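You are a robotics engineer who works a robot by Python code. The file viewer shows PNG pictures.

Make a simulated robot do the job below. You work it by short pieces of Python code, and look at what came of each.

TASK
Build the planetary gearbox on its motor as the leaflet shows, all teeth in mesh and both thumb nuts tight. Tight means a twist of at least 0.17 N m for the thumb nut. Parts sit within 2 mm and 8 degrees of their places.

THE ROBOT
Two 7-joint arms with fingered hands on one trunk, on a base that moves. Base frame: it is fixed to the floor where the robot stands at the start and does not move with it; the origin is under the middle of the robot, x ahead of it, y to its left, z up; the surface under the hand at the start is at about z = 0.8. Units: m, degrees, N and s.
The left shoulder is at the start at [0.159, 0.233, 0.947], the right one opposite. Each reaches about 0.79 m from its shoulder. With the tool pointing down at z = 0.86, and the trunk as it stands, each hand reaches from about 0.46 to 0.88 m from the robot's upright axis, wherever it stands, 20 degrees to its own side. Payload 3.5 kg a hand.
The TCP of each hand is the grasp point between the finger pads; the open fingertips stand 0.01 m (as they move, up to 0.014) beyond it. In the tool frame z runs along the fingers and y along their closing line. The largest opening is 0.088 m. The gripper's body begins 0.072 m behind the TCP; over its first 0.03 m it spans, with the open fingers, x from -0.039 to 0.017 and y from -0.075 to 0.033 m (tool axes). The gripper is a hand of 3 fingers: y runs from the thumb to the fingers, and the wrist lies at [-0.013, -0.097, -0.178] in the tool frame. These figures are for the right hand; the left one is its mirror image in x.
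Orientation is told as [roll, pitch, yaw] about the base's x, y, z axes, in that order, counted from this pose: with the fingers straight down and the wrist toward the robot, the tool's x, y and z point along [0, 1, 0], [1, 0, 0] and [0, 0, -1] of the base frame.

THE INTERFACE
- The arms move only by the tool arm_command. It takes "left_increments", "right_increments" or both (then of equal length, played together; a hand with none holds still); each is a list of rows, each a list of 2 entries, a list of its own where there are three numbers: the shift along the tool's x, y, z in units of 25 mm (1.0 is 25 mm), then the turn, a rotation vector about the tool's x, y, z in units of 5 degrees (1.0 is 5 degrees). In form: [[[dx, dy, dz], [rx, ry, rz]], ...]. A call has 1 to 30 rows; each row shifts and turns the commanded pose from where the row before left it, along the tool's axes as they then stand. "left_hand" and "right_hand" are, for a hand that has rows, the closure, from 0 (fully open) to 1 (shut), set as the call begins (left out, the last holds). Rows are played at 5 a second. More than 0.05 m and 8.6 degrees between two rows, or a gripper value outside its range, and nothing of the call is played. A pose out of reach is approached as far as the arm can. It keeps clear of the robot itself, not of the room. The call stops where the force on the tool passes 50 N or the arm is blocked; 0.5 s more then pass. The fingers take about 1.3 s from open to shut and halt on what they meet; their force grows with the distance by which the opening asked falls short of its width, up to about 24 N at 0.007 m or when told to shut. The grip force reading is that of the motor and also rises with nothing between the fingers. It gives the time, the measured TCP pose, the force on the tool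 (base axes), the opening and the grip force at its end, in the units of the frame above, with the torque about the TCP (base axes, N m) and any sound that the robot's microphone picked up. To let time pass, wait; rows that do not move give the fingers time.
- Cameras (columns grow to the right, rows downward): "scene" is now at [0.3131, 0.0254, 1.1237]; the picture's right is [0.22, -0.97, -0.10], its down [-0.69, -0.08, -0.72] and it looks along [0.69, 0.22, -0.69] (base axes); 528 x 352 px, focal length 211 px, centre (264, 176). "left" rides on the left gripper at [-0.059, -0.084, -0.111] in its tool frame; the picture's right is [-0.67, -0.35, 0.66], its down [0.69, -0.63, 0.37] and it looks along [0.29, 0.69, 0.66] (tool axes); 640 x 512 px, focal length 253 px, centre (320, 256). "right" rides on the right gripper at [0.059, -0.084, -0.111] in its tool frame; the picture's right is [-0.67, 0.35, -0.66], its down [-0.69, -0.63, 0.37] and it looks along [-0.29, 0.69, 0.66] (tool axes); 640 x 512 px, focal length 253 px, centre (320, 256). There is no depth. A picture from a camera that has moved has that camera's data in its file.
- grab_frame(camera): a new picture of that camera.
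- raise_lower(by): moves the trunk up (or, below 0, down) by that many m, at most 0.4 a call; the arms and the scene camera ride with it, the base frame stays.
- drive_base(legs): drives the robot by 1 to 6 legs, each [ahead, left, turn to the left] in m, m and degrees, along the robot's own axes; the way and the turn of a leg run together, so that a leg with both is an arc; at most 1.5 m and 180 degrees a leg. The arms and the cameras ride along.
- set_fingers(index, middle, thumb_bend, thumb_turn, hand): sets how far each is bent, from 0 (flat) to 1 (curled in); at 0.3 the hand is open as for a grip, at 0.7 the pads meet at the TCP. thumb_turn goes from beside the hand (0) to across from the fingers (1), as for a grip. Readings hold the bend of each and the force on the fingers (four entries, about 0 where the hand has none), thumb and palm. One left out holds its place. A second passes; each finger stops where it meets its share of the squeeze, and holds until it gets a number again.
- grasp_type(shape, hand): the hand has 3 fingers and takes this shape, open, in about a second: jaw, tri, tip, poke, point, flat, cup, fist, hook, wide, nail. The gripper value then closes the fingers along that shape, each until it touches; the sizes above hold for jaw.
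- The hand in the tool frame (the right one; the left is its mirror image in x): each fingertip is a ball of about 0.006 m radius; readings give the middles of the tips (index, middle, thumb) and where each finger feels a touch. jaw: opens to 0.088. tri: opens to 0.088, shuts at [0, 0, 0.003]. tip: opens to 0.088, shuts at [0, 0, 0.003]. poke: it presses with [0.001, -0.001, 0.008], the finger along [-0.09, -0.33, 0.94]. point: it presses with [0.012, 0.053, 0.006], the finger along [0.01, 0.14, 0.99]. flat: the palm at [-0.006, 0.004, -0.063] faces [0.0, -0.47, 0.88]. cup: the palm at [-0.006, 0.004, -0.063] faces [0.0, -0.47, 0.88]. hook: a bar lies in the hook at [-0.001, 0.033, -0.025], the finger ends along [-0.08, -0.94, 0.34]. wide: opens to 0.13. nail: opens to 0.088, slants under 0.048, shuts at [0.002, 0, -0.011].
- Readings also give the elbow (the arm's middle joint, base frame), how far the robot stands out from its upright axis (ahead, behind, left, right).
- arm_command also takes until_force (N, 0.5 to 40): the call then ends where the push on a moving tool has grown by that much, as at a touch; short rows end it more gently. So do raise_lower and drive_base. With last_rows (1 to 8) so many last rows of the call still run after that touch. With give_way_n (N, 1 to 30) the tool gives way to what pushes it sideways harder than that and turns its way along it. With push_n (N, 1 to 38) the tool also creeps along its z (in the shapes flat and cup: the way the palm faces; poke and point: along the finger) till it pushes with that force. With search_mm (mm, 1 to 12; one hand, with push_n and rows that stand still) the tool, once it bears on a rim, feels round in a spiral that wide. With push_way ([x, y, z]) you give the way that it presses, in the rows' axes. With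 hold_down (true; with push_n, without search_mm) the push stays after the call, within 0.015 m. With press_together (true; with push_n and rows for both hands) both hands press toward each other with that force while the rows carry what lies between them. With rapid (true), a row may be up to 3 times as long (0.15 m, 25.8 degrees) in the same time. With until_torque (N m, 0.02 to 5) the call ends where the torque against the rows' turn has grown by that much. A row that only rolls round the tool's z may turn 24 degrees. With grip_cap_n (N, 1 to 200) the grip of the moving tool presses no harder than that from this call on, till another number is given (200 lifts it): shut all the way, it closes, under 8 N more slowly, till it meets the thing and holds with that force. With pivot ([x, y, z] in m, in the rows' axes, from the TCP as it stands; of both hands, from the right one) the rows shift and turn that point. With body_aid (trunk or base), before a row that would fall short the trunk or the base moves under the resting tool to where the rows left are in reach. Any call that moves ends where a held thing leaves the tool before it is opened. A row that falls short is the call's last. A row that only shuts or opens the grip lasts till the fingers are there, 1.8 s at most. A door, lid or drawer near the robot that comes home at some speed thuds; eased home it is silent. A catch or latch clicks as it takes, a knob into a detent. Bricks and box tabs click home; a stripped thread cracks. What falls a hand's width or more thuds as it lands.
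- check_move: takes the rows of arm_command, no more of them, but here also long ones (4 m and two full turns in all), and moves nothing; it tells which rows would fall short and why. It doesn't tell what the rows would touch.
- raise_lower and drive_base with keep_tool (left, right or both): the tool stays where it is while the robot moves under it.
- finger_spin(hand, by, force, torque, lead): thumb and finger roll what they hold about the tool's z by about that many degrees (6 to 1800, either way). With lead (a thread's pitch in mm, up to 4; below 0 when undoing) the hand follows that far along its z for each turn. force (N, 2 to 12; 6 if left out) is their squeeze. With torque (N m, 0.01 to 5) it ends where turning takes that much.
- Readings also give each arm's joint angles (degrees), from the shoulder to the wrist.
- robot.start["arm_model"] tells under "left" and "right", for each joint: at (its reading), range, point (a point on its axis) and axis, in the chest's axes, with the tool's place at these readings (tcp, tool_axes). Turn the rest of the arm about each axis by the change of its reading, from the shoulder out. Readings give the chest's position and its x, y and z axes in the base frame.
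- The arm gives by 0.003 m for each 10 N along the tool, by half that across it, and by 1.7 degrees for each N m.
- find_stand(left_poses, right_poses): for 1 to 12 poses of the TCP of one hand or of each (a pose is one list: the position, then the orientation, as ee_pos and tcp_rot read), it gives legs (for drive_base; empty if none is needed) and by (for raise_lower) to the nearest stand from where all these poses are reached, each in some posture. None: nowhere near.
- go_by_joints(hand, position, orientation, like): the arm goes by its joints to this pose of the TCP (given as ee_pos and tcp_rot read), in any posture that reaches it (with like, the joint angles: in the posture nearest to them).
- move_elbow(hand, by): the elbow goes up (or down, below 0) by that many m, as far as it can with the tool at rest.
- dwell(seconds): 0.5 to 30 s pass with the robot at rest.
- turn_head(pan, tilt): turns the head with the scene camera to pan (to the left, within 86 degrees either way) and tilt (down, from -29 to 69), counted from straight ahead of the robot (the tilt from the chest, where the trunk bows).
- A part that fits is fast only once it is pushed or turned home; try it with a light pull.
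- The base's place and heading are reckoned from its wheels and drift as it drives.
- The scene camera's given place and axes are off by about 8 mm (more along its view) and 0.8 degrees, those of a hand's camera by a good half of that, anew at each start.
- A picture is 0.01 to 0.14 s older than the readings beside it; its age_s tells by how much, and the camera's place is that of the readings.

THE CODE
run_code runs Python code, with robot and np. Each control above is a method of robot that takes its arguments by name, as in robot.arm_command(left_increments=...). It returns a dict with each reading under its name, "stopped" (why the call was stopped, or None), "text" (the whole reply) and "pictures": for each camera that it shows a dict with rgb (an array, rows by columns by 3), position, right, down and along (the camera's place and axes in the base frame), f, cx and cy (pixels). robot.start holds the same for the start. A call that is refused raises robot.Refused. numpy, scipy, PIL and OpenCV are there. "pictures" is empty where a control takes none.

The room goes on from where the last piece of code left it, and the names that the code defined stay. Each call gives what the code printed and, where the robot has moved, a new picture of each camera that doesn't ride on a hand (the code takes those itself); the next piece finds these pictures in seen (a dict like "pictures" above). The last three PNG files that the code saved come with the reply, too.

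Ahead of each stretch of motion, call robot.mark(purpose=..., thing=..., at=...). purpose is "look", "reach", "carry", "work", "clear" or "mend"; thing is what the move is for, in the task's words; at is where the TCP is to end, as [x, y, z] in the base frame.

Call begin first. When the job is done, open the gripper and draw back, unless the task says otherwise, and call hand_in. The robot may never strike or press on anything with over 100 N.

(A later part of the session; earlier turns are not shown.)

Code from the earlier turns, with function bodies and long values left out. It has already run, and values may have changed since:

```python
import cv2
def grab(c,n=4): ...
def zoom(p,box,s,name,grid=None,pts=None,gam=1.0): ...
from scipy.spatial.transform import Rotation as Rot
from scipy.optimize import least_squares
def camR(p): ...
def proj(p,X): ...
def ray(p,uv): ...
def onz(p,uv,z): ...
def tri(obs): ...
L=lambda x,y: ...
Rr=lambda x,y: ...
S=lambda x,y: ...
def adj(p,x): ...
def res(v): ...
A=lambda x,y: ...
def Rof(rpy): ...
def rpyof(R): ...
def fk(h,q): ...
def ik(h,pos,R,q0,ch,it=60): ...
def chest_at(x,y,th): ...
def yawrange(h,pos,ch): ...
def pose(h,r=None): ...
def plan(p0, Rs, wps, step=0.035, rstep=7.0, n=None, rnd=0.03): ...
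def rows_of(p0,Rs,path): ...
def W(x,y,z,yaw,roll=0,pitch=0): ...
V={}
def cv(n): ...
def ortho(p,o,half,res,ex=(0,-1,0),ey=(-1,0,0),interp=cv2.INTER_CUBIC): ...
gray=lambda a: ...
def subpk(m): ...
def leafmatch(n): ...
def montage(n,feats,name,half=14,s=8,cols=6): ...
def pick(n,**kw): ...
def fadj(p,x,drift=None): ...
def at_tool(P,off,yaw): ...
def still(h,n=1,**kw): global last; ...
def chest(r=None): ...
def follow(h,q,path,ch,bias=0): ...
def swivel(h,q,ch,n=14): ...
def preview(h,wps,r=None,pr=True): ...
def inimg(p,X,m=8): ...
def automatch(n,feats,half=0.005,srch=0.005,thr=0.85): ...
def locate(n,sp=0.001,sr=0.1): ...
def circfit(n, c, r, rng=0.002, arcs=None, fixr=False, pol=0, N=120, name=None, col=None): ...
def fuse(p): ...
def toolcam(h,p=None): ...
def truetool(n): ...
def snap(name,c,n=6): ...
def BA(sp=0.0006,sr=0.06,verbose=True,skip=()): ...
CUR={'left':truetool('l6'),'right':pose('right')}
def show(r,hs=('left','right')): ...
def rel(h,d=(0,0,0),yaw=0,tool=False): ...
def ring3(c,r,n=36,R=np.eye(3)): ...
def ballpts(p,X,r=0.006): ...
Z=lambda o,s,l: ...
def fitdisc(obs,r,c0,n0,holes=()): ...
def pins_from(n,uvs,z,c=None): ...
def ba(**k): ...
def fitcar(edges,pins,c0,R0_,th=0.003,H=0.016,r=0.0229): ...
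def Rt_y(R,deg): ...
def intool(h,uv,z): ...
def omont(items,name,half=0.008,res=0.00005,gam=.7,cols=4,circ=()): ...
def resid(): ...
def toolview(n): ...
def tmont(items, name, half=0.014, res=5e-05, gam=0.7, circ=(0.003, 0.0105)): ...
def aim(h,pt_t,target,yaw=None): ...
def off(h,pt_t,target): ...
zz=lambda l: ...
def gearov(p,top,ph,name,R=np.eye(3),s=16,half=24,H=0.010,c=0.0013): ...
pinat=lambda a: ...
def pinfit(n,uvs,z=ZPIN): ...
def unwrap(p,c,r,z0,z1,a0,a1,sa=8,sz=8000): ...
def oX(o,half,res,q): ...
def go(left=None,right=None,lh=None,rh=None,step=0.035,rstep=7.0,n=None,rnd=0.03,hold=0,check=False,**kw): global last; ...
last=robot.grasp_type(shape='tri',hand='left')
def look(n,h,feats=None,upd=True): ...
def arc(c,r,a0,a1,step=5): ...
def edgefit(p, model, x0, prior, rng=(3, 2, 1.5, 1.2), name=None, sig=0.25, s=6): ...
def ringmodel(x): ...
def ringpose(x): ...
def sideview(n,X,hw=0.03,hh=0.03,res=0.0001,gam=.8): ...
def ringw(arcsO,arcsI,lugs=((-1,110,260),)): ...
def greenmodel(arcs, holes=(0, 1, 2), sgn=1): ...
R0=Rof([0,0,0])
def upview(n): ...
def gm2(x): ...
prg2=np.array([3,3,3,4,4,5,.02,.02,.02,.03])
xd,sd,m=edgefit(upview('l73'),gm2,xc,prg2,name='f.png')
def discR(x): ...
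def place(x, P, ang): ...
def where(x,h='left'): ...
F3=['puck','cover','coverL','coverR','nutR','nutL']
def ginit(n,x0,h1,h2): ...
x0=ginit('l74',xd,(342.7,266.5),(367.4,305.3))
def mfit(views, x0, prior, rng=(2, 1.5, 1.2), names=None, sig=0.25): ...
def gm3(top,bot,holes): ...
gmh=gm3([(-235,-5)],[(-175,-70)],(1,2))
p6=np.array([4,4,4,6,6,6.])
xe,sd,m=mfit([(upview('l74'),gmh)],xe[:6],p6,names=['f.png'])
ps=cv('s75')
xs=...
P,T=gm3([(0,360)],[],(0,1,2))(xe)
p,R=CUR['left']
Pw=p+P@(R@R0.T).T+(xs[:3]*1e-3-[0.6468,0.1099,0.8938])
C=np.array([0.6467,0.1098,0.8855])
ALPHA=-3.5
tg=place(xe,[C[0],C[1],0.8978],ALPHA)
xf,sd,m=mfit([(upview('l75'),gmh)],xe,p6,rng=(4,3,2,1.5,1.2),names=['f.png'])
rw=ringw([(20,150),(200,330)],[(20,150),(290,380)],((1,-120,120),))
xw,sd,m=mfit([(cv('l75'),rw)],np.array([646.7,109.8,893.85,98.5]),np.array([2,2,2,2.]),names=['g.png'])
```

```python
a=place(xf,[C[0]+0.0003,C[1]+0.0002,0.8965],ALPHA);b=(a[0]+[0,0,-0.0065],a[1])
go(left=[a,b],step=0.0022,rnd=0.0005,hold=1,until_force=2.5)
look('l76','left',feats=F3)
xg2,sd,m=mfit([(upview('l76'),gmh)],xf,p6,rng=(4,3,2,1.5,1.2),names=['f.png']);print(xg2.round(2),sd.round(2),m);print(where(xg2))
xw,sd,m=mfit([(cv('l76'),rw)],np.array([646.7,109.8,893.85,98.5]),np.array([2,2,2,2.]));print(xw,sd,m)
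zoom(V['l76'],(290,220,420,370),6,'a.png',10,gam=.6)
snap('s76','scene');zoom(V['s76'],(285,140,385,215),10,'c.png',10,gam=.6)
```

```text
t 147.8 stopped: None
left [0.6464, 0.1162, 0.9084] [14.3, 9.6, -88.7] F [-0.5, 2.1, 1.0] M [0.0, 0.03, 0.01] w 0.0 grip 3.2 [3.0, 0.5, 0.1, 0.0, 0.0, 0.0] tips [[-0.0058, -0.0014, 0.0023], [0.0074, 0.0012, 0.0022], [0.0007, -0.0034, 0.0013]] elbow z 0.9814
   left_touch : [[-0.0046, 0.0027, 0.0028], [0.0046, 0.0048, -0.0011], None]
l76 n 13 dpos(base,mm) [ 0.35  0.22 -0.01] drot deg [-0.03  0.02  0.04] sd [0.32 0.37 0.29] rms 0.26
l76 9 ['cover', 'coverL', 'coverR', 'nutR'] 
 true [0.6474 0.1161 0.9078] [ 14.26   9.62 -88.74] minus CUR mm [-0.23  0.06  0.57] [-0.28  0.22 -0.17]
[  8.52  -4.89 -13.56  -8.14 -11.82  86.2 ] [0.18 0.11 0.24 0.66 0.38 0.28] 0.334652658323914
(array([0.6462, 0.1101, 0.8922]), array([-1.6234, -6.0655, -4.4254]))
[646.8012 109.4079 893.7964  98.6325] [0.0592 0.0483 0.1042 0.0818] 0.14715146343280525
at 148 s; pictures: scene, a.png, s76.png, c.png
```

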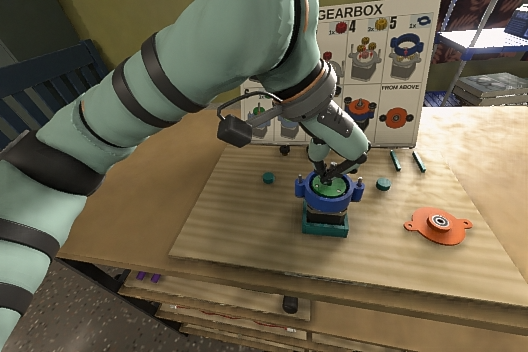

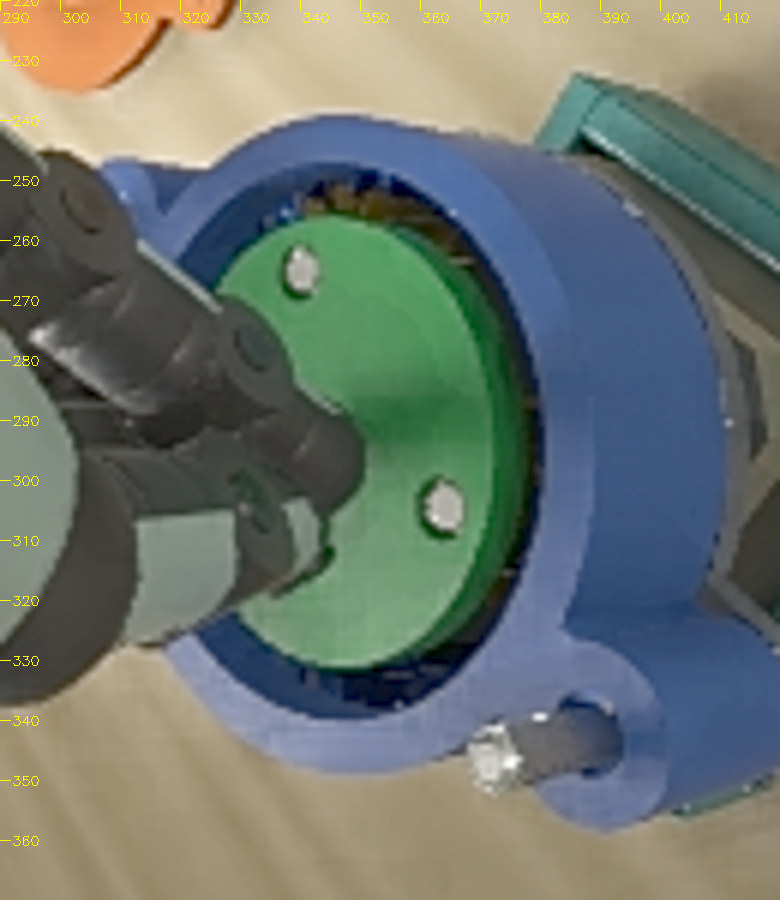

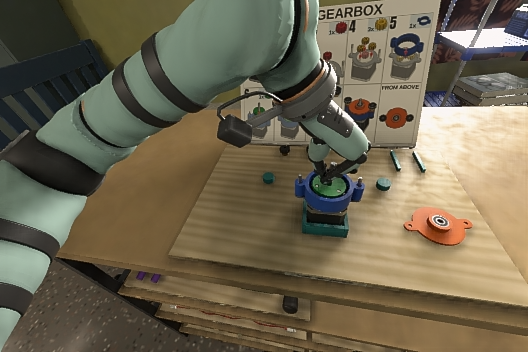

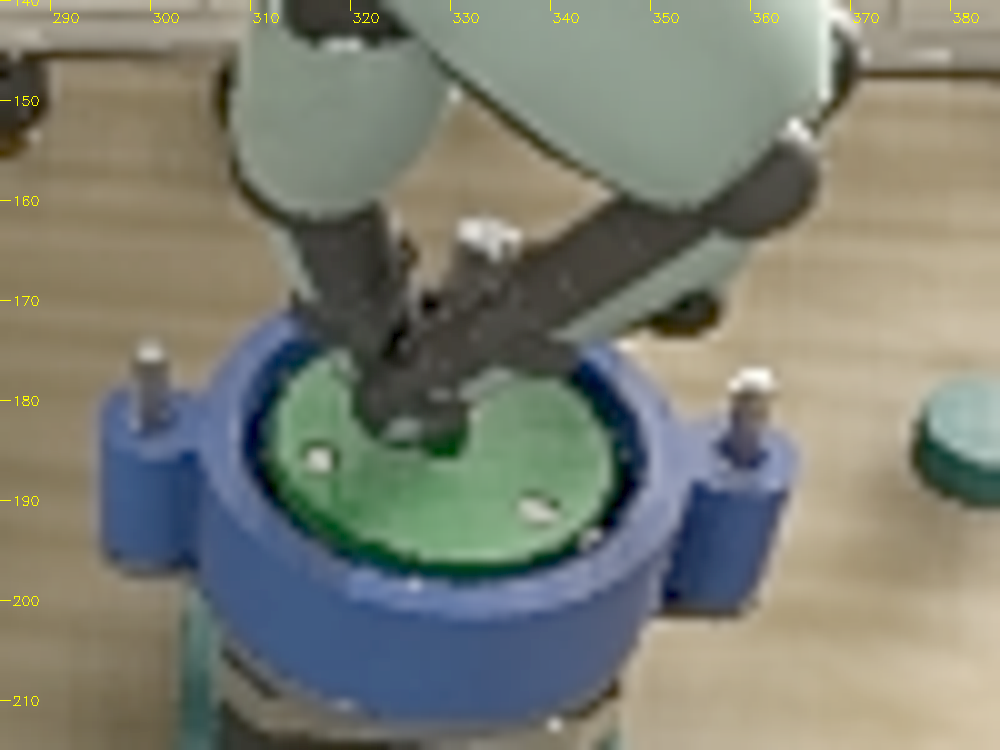

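```python
print(last['left_bend'])
robot.mark(purpose='clear',thing='green output disc',at=[0.638,0.118,0.95])
last=robot.set_fingers(middle=0.56,thumb_bend=0.56,hand='left');show(last,('left',));print(last['left_bend'])
look('l77','left',feats=F3)
zoom(V['l77'],(290,220,420,370),6,'a.png',10,gam=.6)
snap('s77','scene');zoom(V['s77'],(285,140,385,215),10,'c.png',10,gam=.6)
```

```text
[0.71, 0.72, 0.71, 1.0]
t 149.1 stopped: None
left [0.6465, 0.1159, 0.9084] [14.3, 9.6, -88.7] F [-1.5, 1.0, -0.5] M [-0.02, 0.05, 0.03] w 0.0035 grip 0.9 [1.8, 0.1, 0.0, 0.0, 0.0, 0.1] tips [[-0.0055, -0.0009, 0.0028], [0.0085, 0.0075, 0.0023], [0.0004, -0.0187, 0.0034]] elbow z 0.9814
   left_mean force : [-1.53, 1.2, 0.45]
   left_touch : [[-0.0052, 0.0053, 0.0047], None, None]
   right_mean force : [-0.23, 0.12, -0.12]
[0.71, 0.7, 0.61, 1.0]
l77 n 12 dpos(base,mm) [0.24 0.25 0.09] drot deg [-0.02  0.03  0.04] sd [0.32 0.36 0.29] rms 0.27
l77 8 ['cover', 'coverL', 'coverR', 'nutR'] 
 true [0.6474 0.1158 0.9079] [ 14.26   9.63 -88.75] minus CUR mm [-0.01 -0.26  0.09] [ 0.    0.01 -0.01]
at 149 s; pictures: scene, a.png, s77.png, c.png
```

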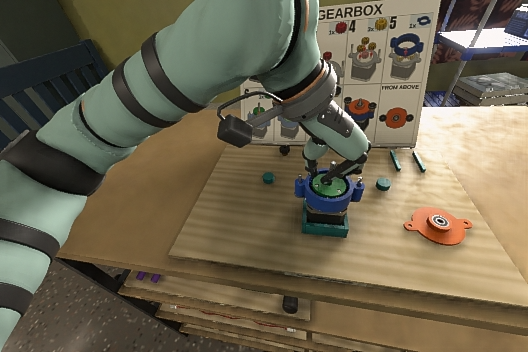

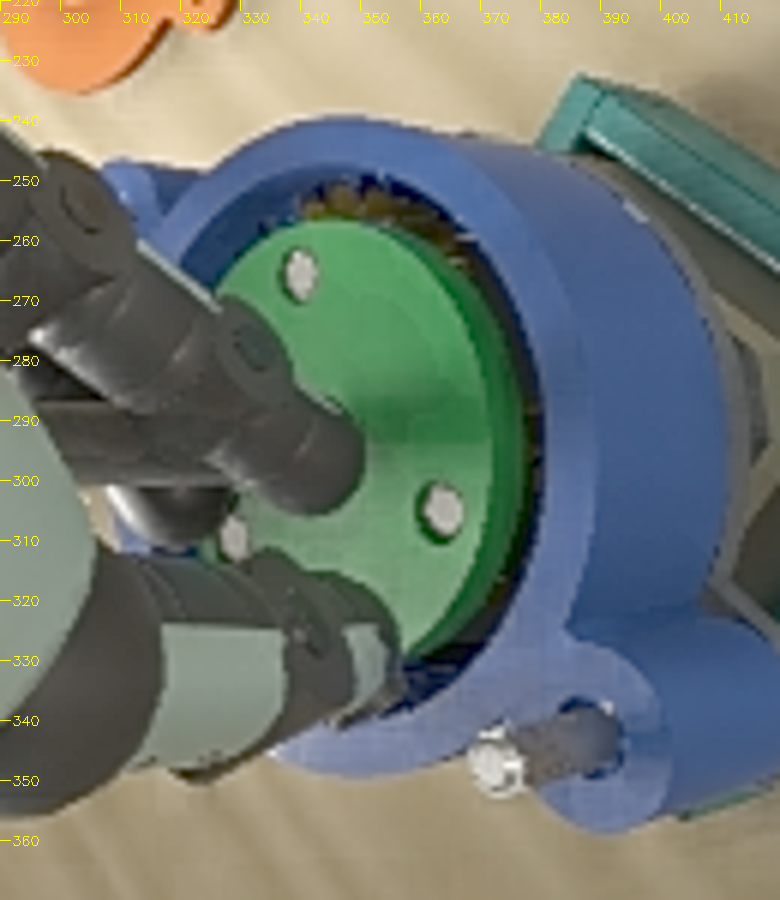

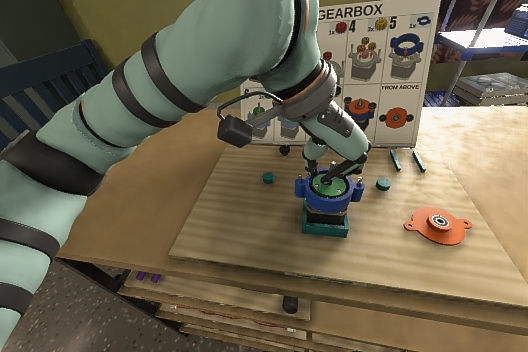

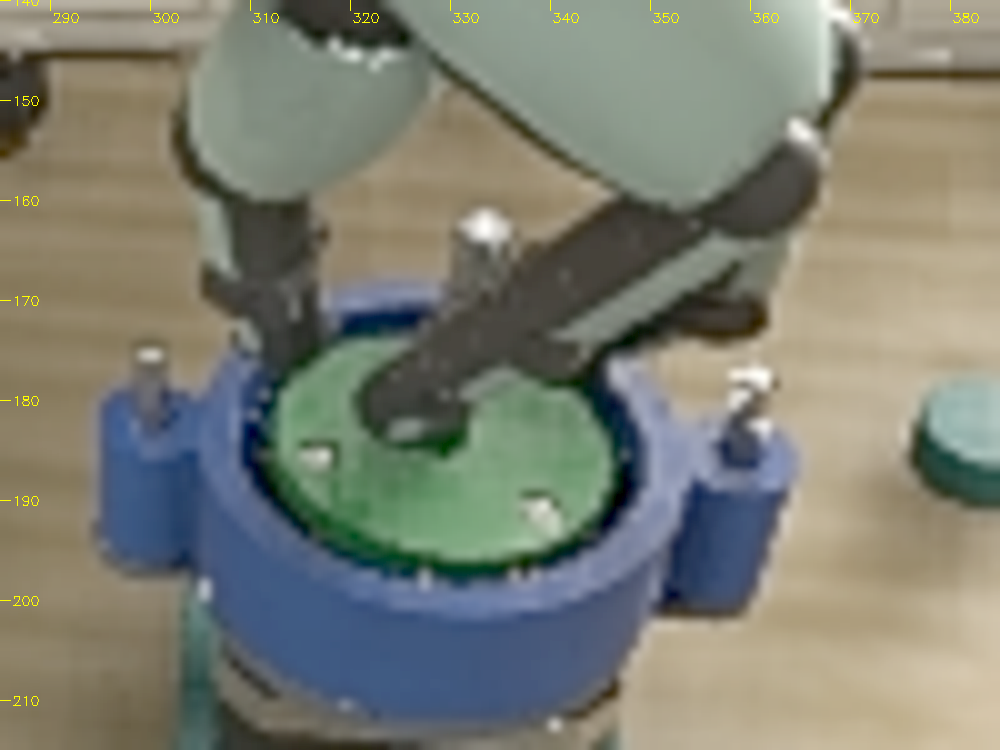

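```python
go(left=[rel('left',(-0.003,-0.001,0.0),tool=True)],hold=0)
still('left',1,left_hand=0.58)
look('l78','left',feats=F3)
zoom(V['l78'],(290,220,420,370),6,'a.png',10,gam=.6)
snap('s78','scene');zoom(V['s78'],(285,140,385,215),10,'c.png',10,gam=.6)
```

```text
t 149.8 stopped: None
left [0.6439, 0.1176, 0.9078] [14.3, 9.6, -88.7] F [0.1, 0.0, 0.4] M [0.02, 0.02, 0.0] w 0.0088 grip 0.0 [0.1, 0.1, 0.0, 0.0, 0.0, 0.0] tips [[-0.0065, -0.0004, 0.0027], [0.0084, 0.0139, 0.0026], [0.0017, -0.0243, 0.0025]] elbow z 0.982
t 150.8 stopped: None
left [0.6438, 0.1176, 0.9079] [14.3, 9.6, -88.7] F [-1.0, 0.9, 0.9] M [-0.05, 0.03, -0.01] w 0.0363 grip 0.1 [1.0, 0.0, 0.1, 0.0, 0.0, 0.0] tips [[-0.0071, 0.0261, 0.0026], [0.0073, 0.0236, 0.0027], [0.0002, -0.0255, 0.003]] elbow z 0.982
   left_mean force : [-0.29, 0.39, 0.56]
   left_touch : [[-0.0095, 0.0256, 0.0102], None, None]
   right_mean force : [0.05, -0.16, -0.09]
l78 n 11 dpos(base,mm) [ 0.36  0.08 -0.63] drot deg [-0.06  0.12  0.12] sd [0.37 0.37 0.32] rms 0.28
l78 7 ['cover', 'coverL', 'coverR', 'nutR'] 
 true [0.6447 0.1171 0.9073] [ 14.29   9.61 -88.74] minus CUR mm [ 0.22  0.25 -0.03] [ 0.03 -0.02  0.01]
at 151 s; pictures: scene, a.png, s78.png, c.png
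```

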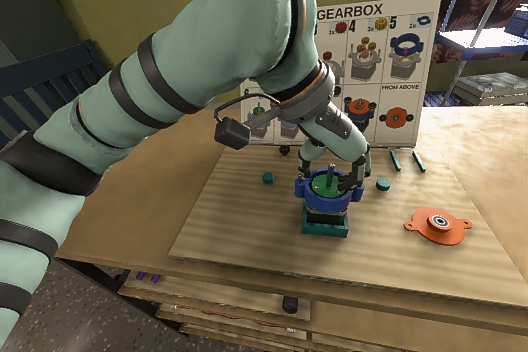

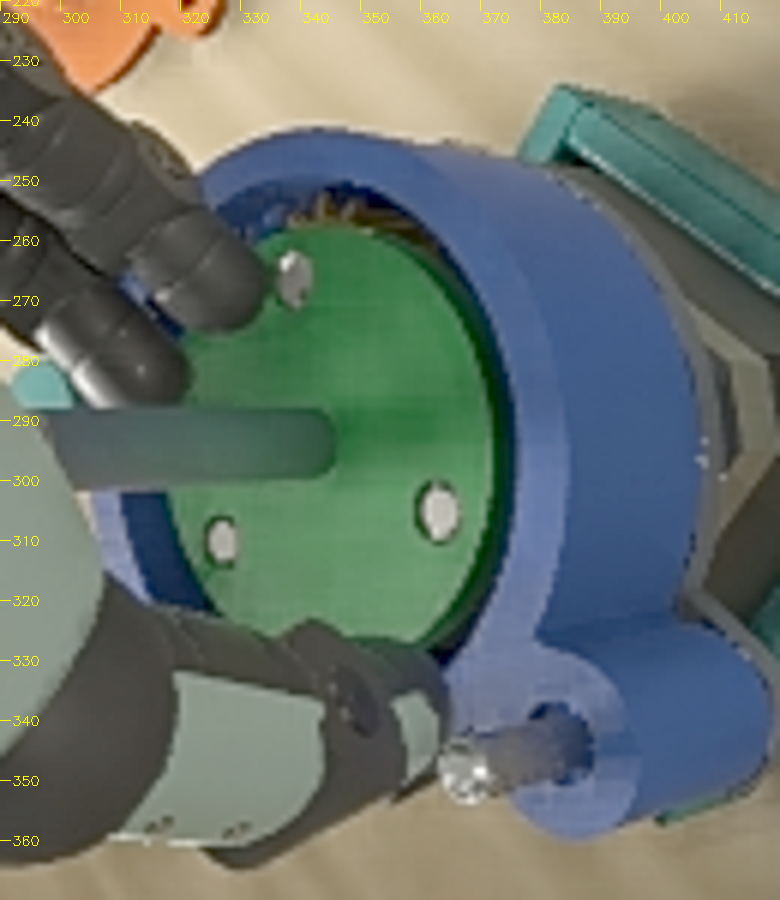

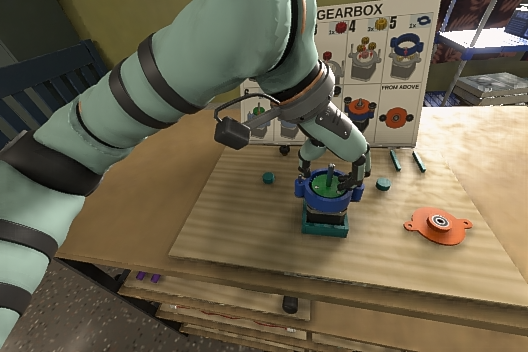

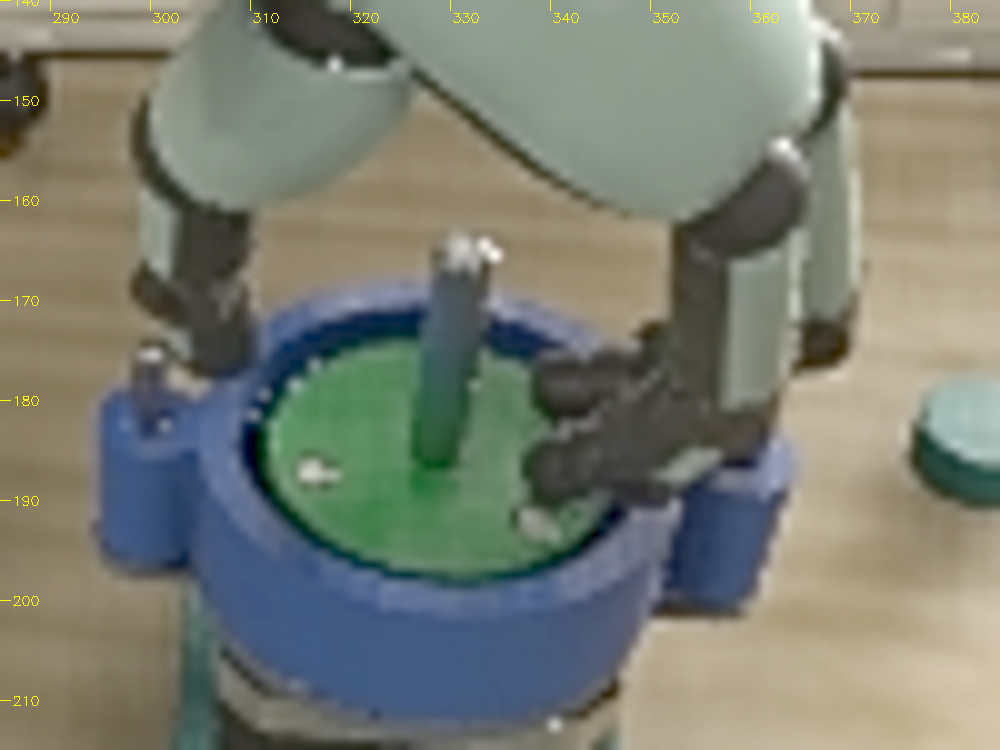

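```python
def cvm(plate=(),lugs=(),holes=(),boss=(),bore=(),bossbase=(),bot=()):
    # x: plate-top centre(mm), tilt x,y, lug angle, then Rp, Rb, Hb, Rlug, Rhole, Rbearing, T
    def model(x):
        g=x[6:] if len(x)>6 else CG
        Rp,Rb,Hb,Rl,Rh,Rbr,Tk=np.array(g)*1e-3;ph=x[5];u=np.array([np.cos(np.radians(ph)),np.sin(np.radians(ph)),0])
        A=[arc((0,0,0),Rp,a,b,4) for a,b in plate]+[arc((0,0,Hb),Rb,a,b,8) for a,b in boss]+[arc((0,0,Hb),Rbr,a,b,10) for a,b in bore]
        A+=[arc((0,0,0),Rb,a,b,8) for a,b in bossbase]+[arc((0,0,-Tk),Rp,a,b,4) for a,b in bot]
        A+=[arc(s*0.041*u,Rl,ph+(0 if s>0 else 180)+a,ph+(0 if s>0 else 180)+b,12) for s,a,b in lugs]+[arc(s*0.041*u,Rh,0,340,20) for s in holes]
        P=np.vstack([a[0] for a in A]);T=np.vstack([a[1] for a in A]);R=Rot.from_rotvec(np.radians([x[3],x[4],0])).as_matrix()
        return P@R.T+x[:3]*1e-3,T@R.T
    return model
xc0=np.array([676.4,-59.6,814.8,0,0,108.7,34,14,8.6,8,2.8,11,2.5])
m69=cvm(plate=[(-55,90)],lugs=[(1,-80,20),(-1,-20,85)],holes=(1,-1),boss=[(0,355)],bore=[(0,350)],bossbase=[(170,260)])
m72=cvm(plate=[(-55,90)],lugs=[(-1,-40,85)],holes=(-1,),boss=[(0,355)],bore=[(0,350)],bossbase=[(150,230)],bot=[(150,230)])
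xcv,sd,m=mfit([(cv('l69'),m69),(cv('l72'),m72)],xc0,np.array([2,2,1,.05,.05,2,.5,1,2,.5,.5,1,1]),rng=(4,3,2,1.5,1.2),names=['f.png','g.png']);print(xcv.round(2),sd.round(2),m)
CG=xcv[6:].copy()
p,R=CUR['left']
for yw in (-25,-35):
    go(left=[(p+[0,0,0.02],R),W(0.648,0.108,0.955,-80),W(0.67,-0.02,0.93,yw-10),W(0.6764,-0.0596,0.87,yw),W(0.6764,-0.0596,0.825,yw)],check=True)
```

```text
[676.36 -60.   815.07   0.01   0.03 108.68  33.78  14.96   8.98   7.96   2.76  10.86  -0.61] [0.01 0.02 0.11 0.05 0.05 0.04 0.03 0.02 0.13 0.04 0.02 0.02 0.29] 0.15425077864005307
[0.6447 0.1171 0.9273] [ 14.  10. -89.] q [ 112.   48.  -49.  101.  129. -102.   11.] elbow [0.512 0.421 0.997]
[0.648 0.108 0.955] [  0.   0. -80.] q [113.  48. -47.  92. 137. -98.  17.] elbow [0.512 0.421 1.001]
[ 0.67 -0.02  0.93] [  0.   0. -35.] q [129.  32. -67.  89. 106. -89.  74.] elbow [0.527 0.316 1.053]
[ 0.6764 -0.0596  0.87  ] [  0.   0. -25.] q [128.  23. -74.  85.  97. -88.  89.] elbow [0.533 0.271 1.035]
[ 0.6764 -0.0596  0.825 ] [  0.   0. -25.] q [124.  22. -77.  87.  91. -85.  91.] elbow [0.538 0.273 1.01 ]
every row is in reach
left fingertips at the last pose, as now bent (base frame): [[0.696, -0.077, 0.822], [0.701, -0.063, 0.822], [0.654, -0.049, 0.822]]
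[0.6447 0.1171 0.9273] [ 14.  10. -89.] q [ 112.   48.  -49.  101.  129. -102.   11.] elbow [0.512 0.421 0.997]
[0.648 0.108 0.955] [  0.   0. -80.] q [113.  48. -47.  92. 137. -98.  17.] elbow [0.512 0.421 1.001]
[ 0.67 -0.02  0.93] [  0.   0. -45.] q [126.  32. -63.  88. 108. -87.  61.] elbow [0.531 0.322 1.038]
[ 0.6764 -0.0596  0.87  ] [  0.   0. -35.] q [125.  24. -70.  85.  97. -84.  75.] elbow [0.537 0.282 1.019]
[ 0.6764 -0.0596  0.825 ] [  0.   0. -35.] q [120.  23. -73.  87.  91. -81.  77.] elbow [0.541 0.284 0.993]
every row is in reach
left fingertips at the last pose, as now bent (base frame): [[0.693, -0.08, 0.822], [0.7, -0.068, 0.822], [0.656, -0.045, 0.822]]
at 151 s; pictures: scene, f.png, g.png
```

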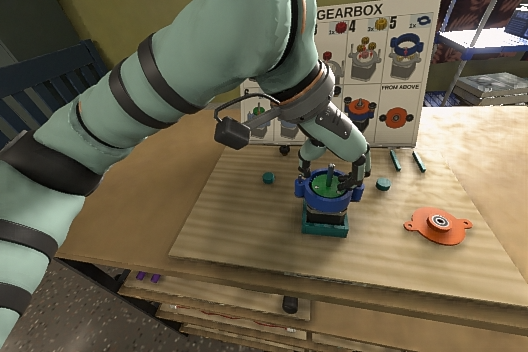

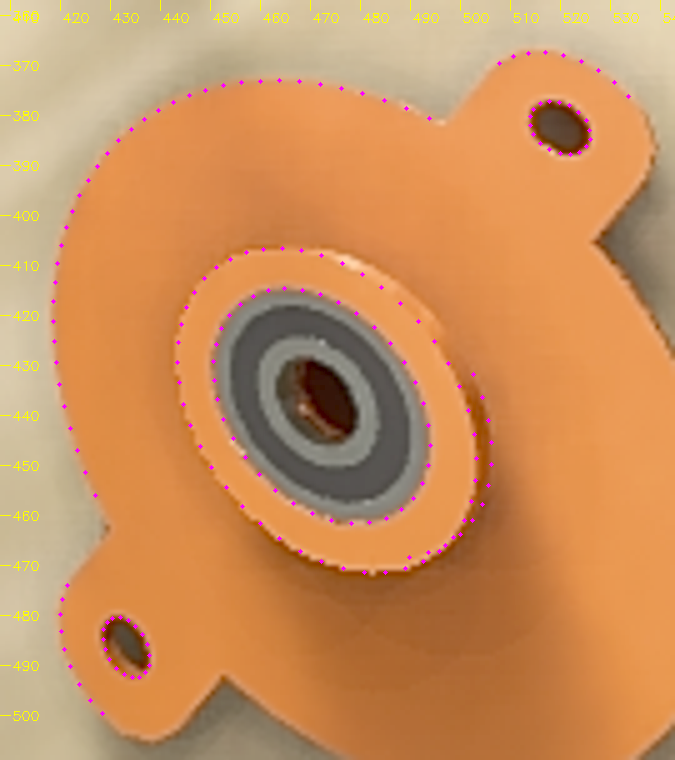

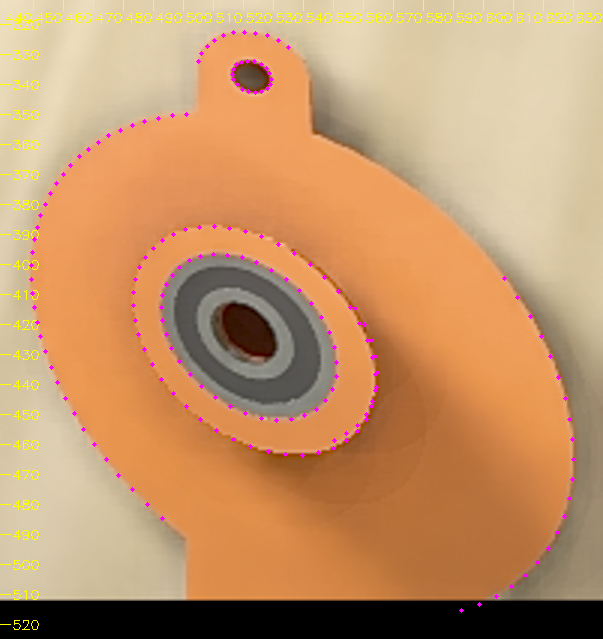

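```python
CG[6]=3.0
CV=np.array([0.6764,-0.0600,0.8151])
p,R=CUR['left']
go(left=[(p+[0,0,0.015],R),(p+[0.001,-0.002,0.04],Rof([8,5,-85]))],step=0.015,rnd=0.008)
look('l79','left',feats=F3)
robot.mark(purpose='reach',thing='orange cover',at=[0.6764,-0.06,0.825])
tg=at_tool(CV+[0,0,0.0185],(0,0.0015,0),-28)
go(left=[W(0.655,0.06,0.957,-65),W(0.672,-0.035,0.915,-36),(tg[0]+[0,0,0.025],tg[1]),tg],lh=0.45,rnd=0.02,hold=2)
look('l80','left',feats=['puck','coverL','coverR','nutR','nutL'])
zoom(V['l80'],(270,220,440,400),5,'a.png',10,gam=.8)
zoom(V['l79'],(290,240,440,400),6,'b.png',10,gam=.6)
```

```text
t 152.3 stopped: None
left [0.6431, 0.1158, 0.9462] [8.4, 4.9, -85.1] F [-0.6, -0.8, 0.3] M [-0.03, 0.0, 0.0] w 0.0361 grip 0.0 [0.0, 0.1, 0.1, 0.0, 0.0, 0.1] tips [[-0.0089, 0.0245, 0.003], [0.0073, 0.0236, 0.0027], [0.0003, -0.0265, 0.0035]] elbow z 1.0004
l79 n 14 dpos(base,mm) [ 1.33  0.91 -0.01] drot deg [-0.03 -0.03  0.06] sd [0.43 0.47 0.3 ] rms 0.57
l79 10 ['cover', 'coverL', 'coverR', 'nutR'] 
 true [0.6457 0.116  0.946 ] [  8.44   4.81 -85.03] minus CUR mm [ 0.01  0.85 -1.35] [ 0.44 -0.19 -0.03]
t 155.6 stopped: None
left [0.6752, -0.059, 0.8326] [0.1, 0.3, -28.1] F [-1.7, -0.5, -0.1] M [0.01, 0.0, 0.02] w 0.0465 grip 0.1 [0.0, 0.1, 0.1, 0.0, 0.0, 0.0] tips [[-0.007, 0.0291, 0.0038], [0.0079, 0.03, 0.0032], [-0.0002, -0.0301, 0.0031]] elbow z 1.0099
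   left_mean force : [0.29, 0.0, -0.23]
   right_mean force : [-0.51, -0.43, 0.25]
l80 n 4 dpos(base,mm) [ 0.5  -1.32  0.1 ] drot deg [-0.02  0.01  0.01] sd [0.23 0.24 0.36] rms 2.43
l80 0 ['puck', 'coverL', 'coverR', 'nutR'] 
 true [ 0.6765 -0.0611  0.8322] [  0.14   0.28 -28.13] minus CUR mm [ 1.38 -1.81 -1.4 ] [ 0.14  0.28 -0.13]
at 156 s; pictures: scene, l80.png, a.png, b.png
```

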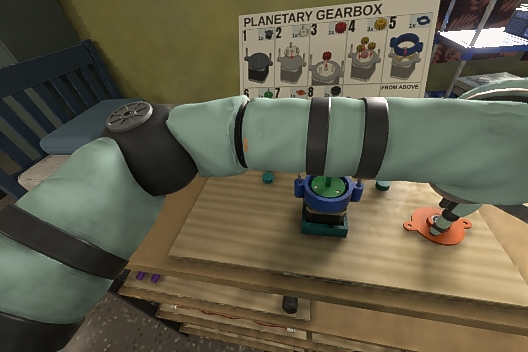

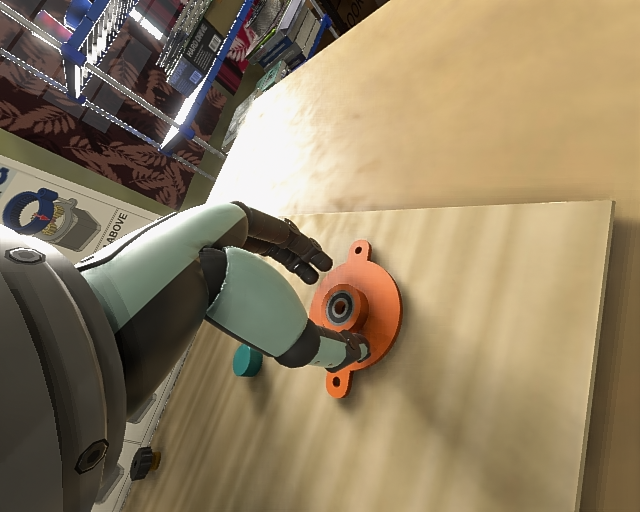

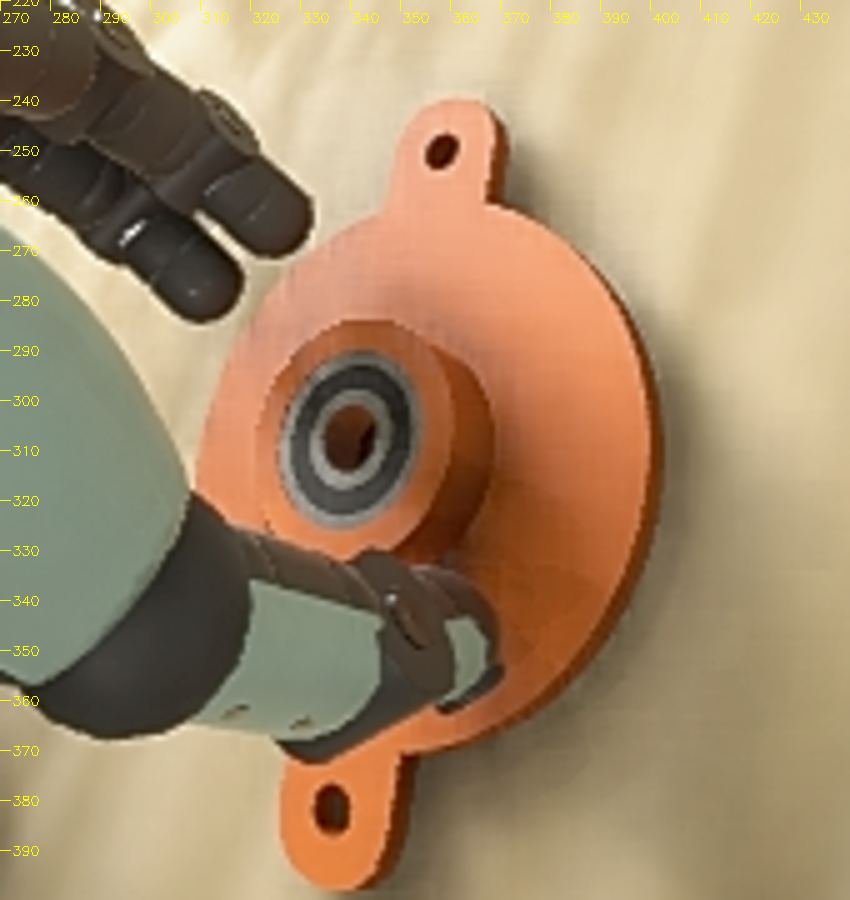

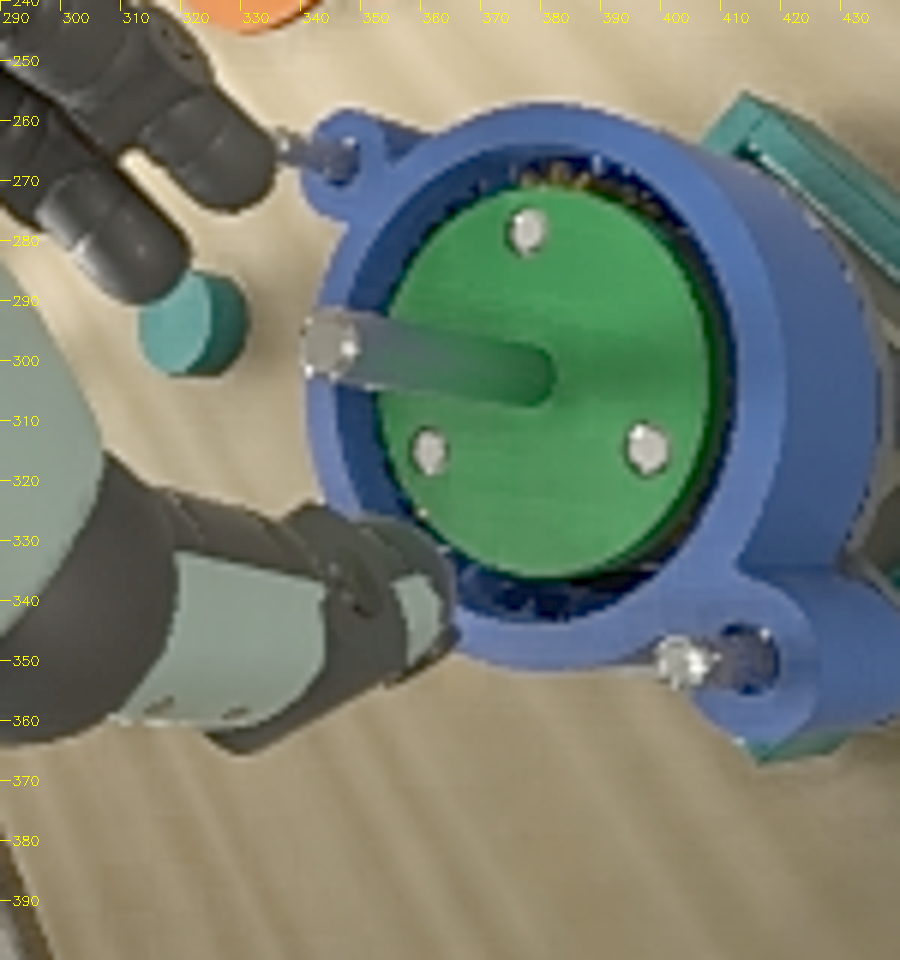

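```python
mh=cvm(plate=[(-150,-60),(-195,-150)],lugs=[(1,-40,85),(-1,-85,40)],holes=(1,-1),boss=[(-110,60)],bore=[(0,350)],bossbase=[(-160,-80)],bot=[(-175,-80)])
xk,sd,m=mfit([(upview('l80'),mh)],np.array([-0.6,0.9,-17.1,0,0,136.8]),np.array([3,3,3,2,2,2.]),rng=(4,3,2,1.5,1.2),names=['f.png']);print(xk.round(2),sd.round(2),m);print(where(xk))
xw,sd,m=mfit([(cv('l79'),ringw([(20,150),(200,300)],[(20,150),(200,300)],((1,-120,120),)))],np.array([646.7,109.8,893.85,98.5]),np.array([2,2,2,2.]));print(xw,sd,m)
xgs,sd,m=mfit([(cv('l79'),gm3([(-20,280)],[],(0,1,2)))],np.array([646.7,109.8,890.5,0,0,-3.5]),p6,names=['g.png']);print(xgs.round(2),sd.round(2),m)
for z in (0.928,0.929,0.930): print(onz(cv('l79'),(344.2,297.5),z))
print(onz(cv('l79'),(402.5,350.3),0.9084))
```

```text
[ -0.85   0.5  -17.55  -0.09  -0.52 136.52] [0.07 0.05 0.1  0.18 0.17 0.11] 0.20909721451440733
(array([ 0.6759, -0.0602,  0.8147]), array([ -0.2057,   0.1323, 108.3847]))
[646.8154 109.5031 893.6071  98.5982] [0.0629 0.077  0.1497 0.0957] 0.1735195717058598
[645.91 110.21 892.2    0.26   0.11  -4.93] [0.16 0.15 0.34 0.32 0.31 0.3 ] 0.22012227937876705
[0.6474 0.1089 0.928 ]
[0.6468 0.1096 0.929 ]
[0.6462 0.1102 0.93  ]
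[0.6407 0.15   0.9084]
at 156 s; pictures: f.png, g.png
```

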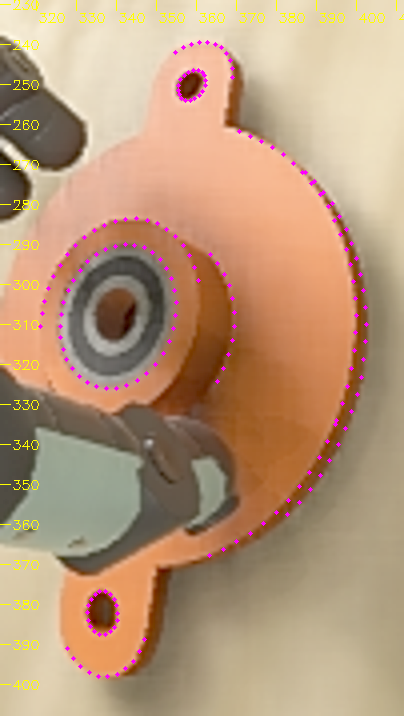

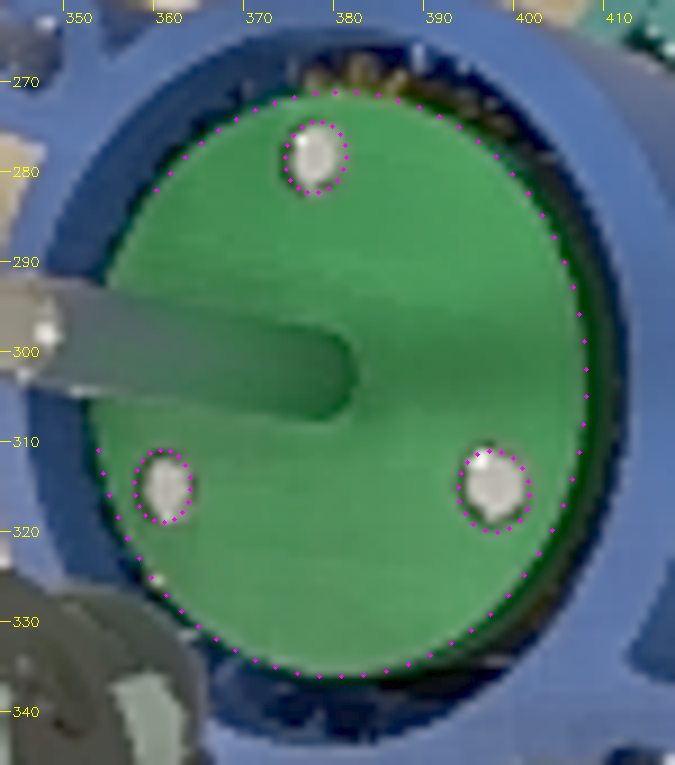

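```python
go(left=[rel('left',(0.0003,-0.002,0.0075),tool=True)],step=0.004,hold=1,until_force=2)
snap('l81','left')
xk1,sd,m=mfit([(upview('l81'),mh)],xk+[2,-.3,7.5,0,0,0],np.array([3,3,3,2,2,2.]),rng=(4,3,2,1.5,1.2));print(xk1.round(2),sd.round(2),m)
if -11<xk1[2]<-8.5 and abs(xk1[1])<1.5 and abs(xk1[0]-1.5)<2:
    still('left',1,left_hand=1.0,grip_cap_n=8)
    snap('l82','left')
    xk2,sd,m=mfit([(upview('l82'),mh)],xk1,np.array([3,3,3,4,4,4.]),rng=(4,3,2,1.5,1.2),names=['f.png']);print(xk2.round(2),sd.round(2),m)
    zoom(V['l82'],(270,220,440,400),5,'a.png',10,gam=.8)
```

```text
t 156.8 stopped: None
left [0.6728, -0.0588, 0.8263] [0.1, 0.3, -28.1] F [-0.1, -0.3, 0.2] M [-0.01, -0.05, 0.01] w 0.0467 grip 0.0 [0.1, 0.6, 0.0, 0.0, 0.0, 0.0] tips [[-0.007, 0.0291, 0.0038], [0.0079, 0.03, 0.0032], [-0.0002, -0.0301, 0.0031]] elbow z 1.0062
   left_touch : [None, [0.0103, 0.0306, 0.0101], None]
[  1.59   0.39 -10.86  -0.38  -0.06 136.63] [0.08 0.05 0.1  0.15 0.16 0.12] 0.22332848960599977
t 158.4 stopped: None
left [0.6726, -0.0592, 0.8263] [0.0, 0.2, -27.6] F [-0.1, 0.7, 0.8] M [-0.05, 0.0, 0.0] w 0.0248 grip 7.8 [4.8, 3.5, 0.0, 0.0, 8.0, 0.1] tips [[-0.0073, 0.0184, 0.0025], [0.0082, 0.0187, 0.003], [-0.0007, -0.018, 0.0018]] elbow z 1.0063
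   left_mean force : [0.25, -0.03, 0.85]
   left_touch : [[-0.0075, 0.0145, 0.005], [0.006, 0.0154, 0.0029], [-0.0002, -0.0144, 0.0029]]
   right_mean force : [-0.03, 0.09, -0.1]
[  2.34   0.7  -10.73  -3.35   3.69 135.94] [0.08 0.06 0.1  0.19 0.18 0.17] 0.31326026456216777
at 158 s; pictures: scene, l82.png, f.png, a.png
```

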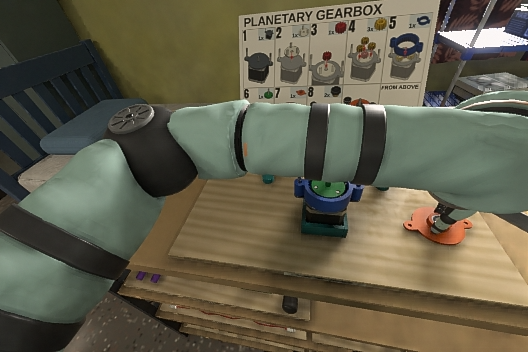

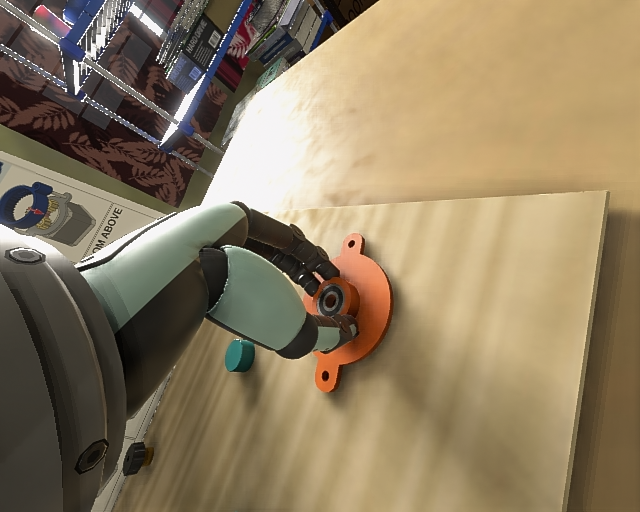

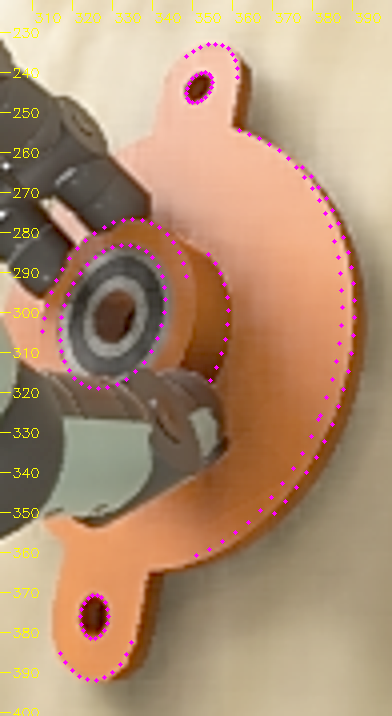

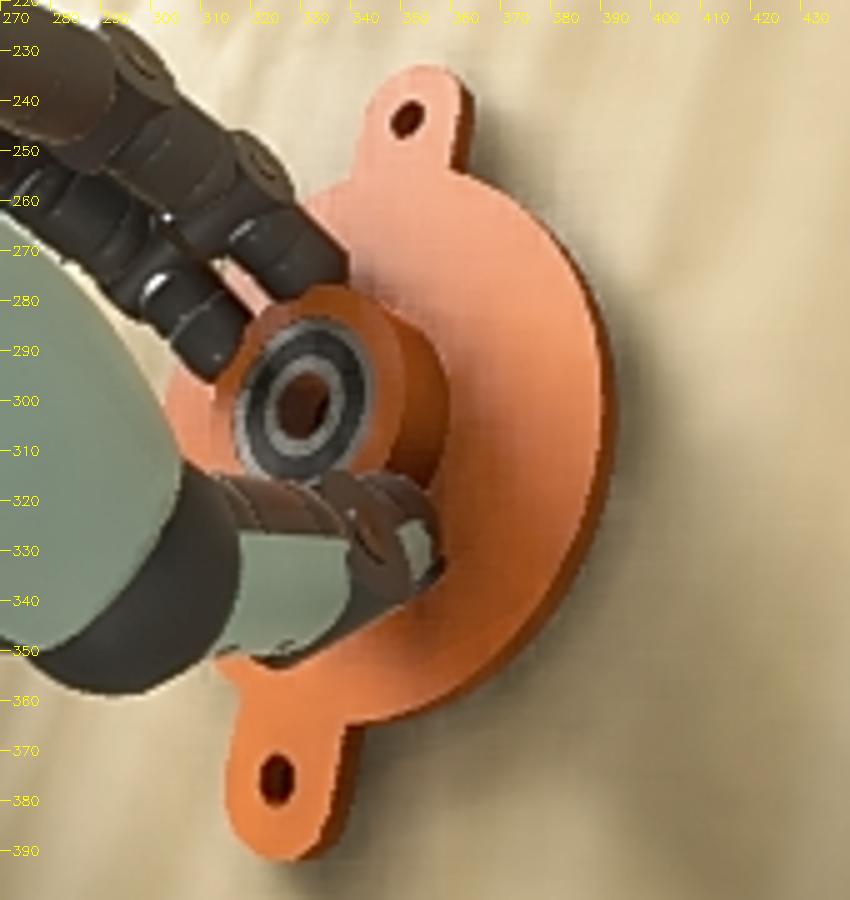

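```python
mh=cvm(plate=[(-195,-60)],lugs=[(1,-40,85),(-1,-85,40)],holes=(1,-1),bore=[(-160,120)],bossbase=[(-150,-80)])
p6c=np.array([3,3,3,4,4,4.])
xk2,sd,m=mfit([(upview('l82'),mh)],np.array([2.2,.6,-10.6,0,0,136]),p6c,rng=(2,1.5,1.2));print(xk2.round(2),sd.round(2),m)
robot.mark(purpose='carry',thing='orange cover',at=[C[0],C[1],0.907])
p,R=CUR['left']
go(left=[(p+[0,0,0.012],R),W(0.672,-0.045,0.885,-30)],step=0.015,rnd=0.008,hold=1)
look('l83','left',feats=['puck','nutR','nutL'])
xk3,sd,m=mfit([(upview('l83'),mh)],xk2,p6c,rng=(2,1.5,1.2),names=['f.png']);print(xk3.round(2),sd.round(2),m)
```

```text
[  2.22   0.75 -10.88  -0.13   0.05 135.52] [0.07 0.06 0.1  0.18 0.17 0.13] 0.19589354306880327
t 160.4 stopped: None
left [0.6709, -0.0445, 0.8863] [-0.3, 0.2, -29.6] F [-0.2, -0.6, -0.8] M [0.0, 0.01, -0.02] w 0.025 grip 8.0 [4.4, 3.9, 0.0, 0.1, 8.5, 0.1] tips [[-0.0073, 0.0184, 0.0025], [0.0064, 0.0191, 0.0032], [-0.0007, -0.018, 0.0018]] elbow z 1.0358
   left_touch : [[-0.0056, 0.0139, 0.0029], [0.0053, 0.0152, 0.0029], [-0.0005, -0.0133, 0.0026]]
l83 n 8 dpos(base,mm) [ 0.74 -0.33  0.13] drot deg [ 0.03 -0.   -0.06] sd [0.38 0.48 0.38] rms 0.51
l83 7 ['nutR'] 
 true [ 0.6712 -0.0449  0.8861] [ -0.22   0.22 -29.65] minus CUR mm [-0.79  0.14  1.13] [-0.22  0.22  0.35]
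[  2.12   0.54 -10.77  -0.06  -0.13 135.56] [0.08 0.07 0.11 0.2  0.19 0.14] 0.19332997720547312
at 160 s; pictures: scene, l83.png, f.png
```

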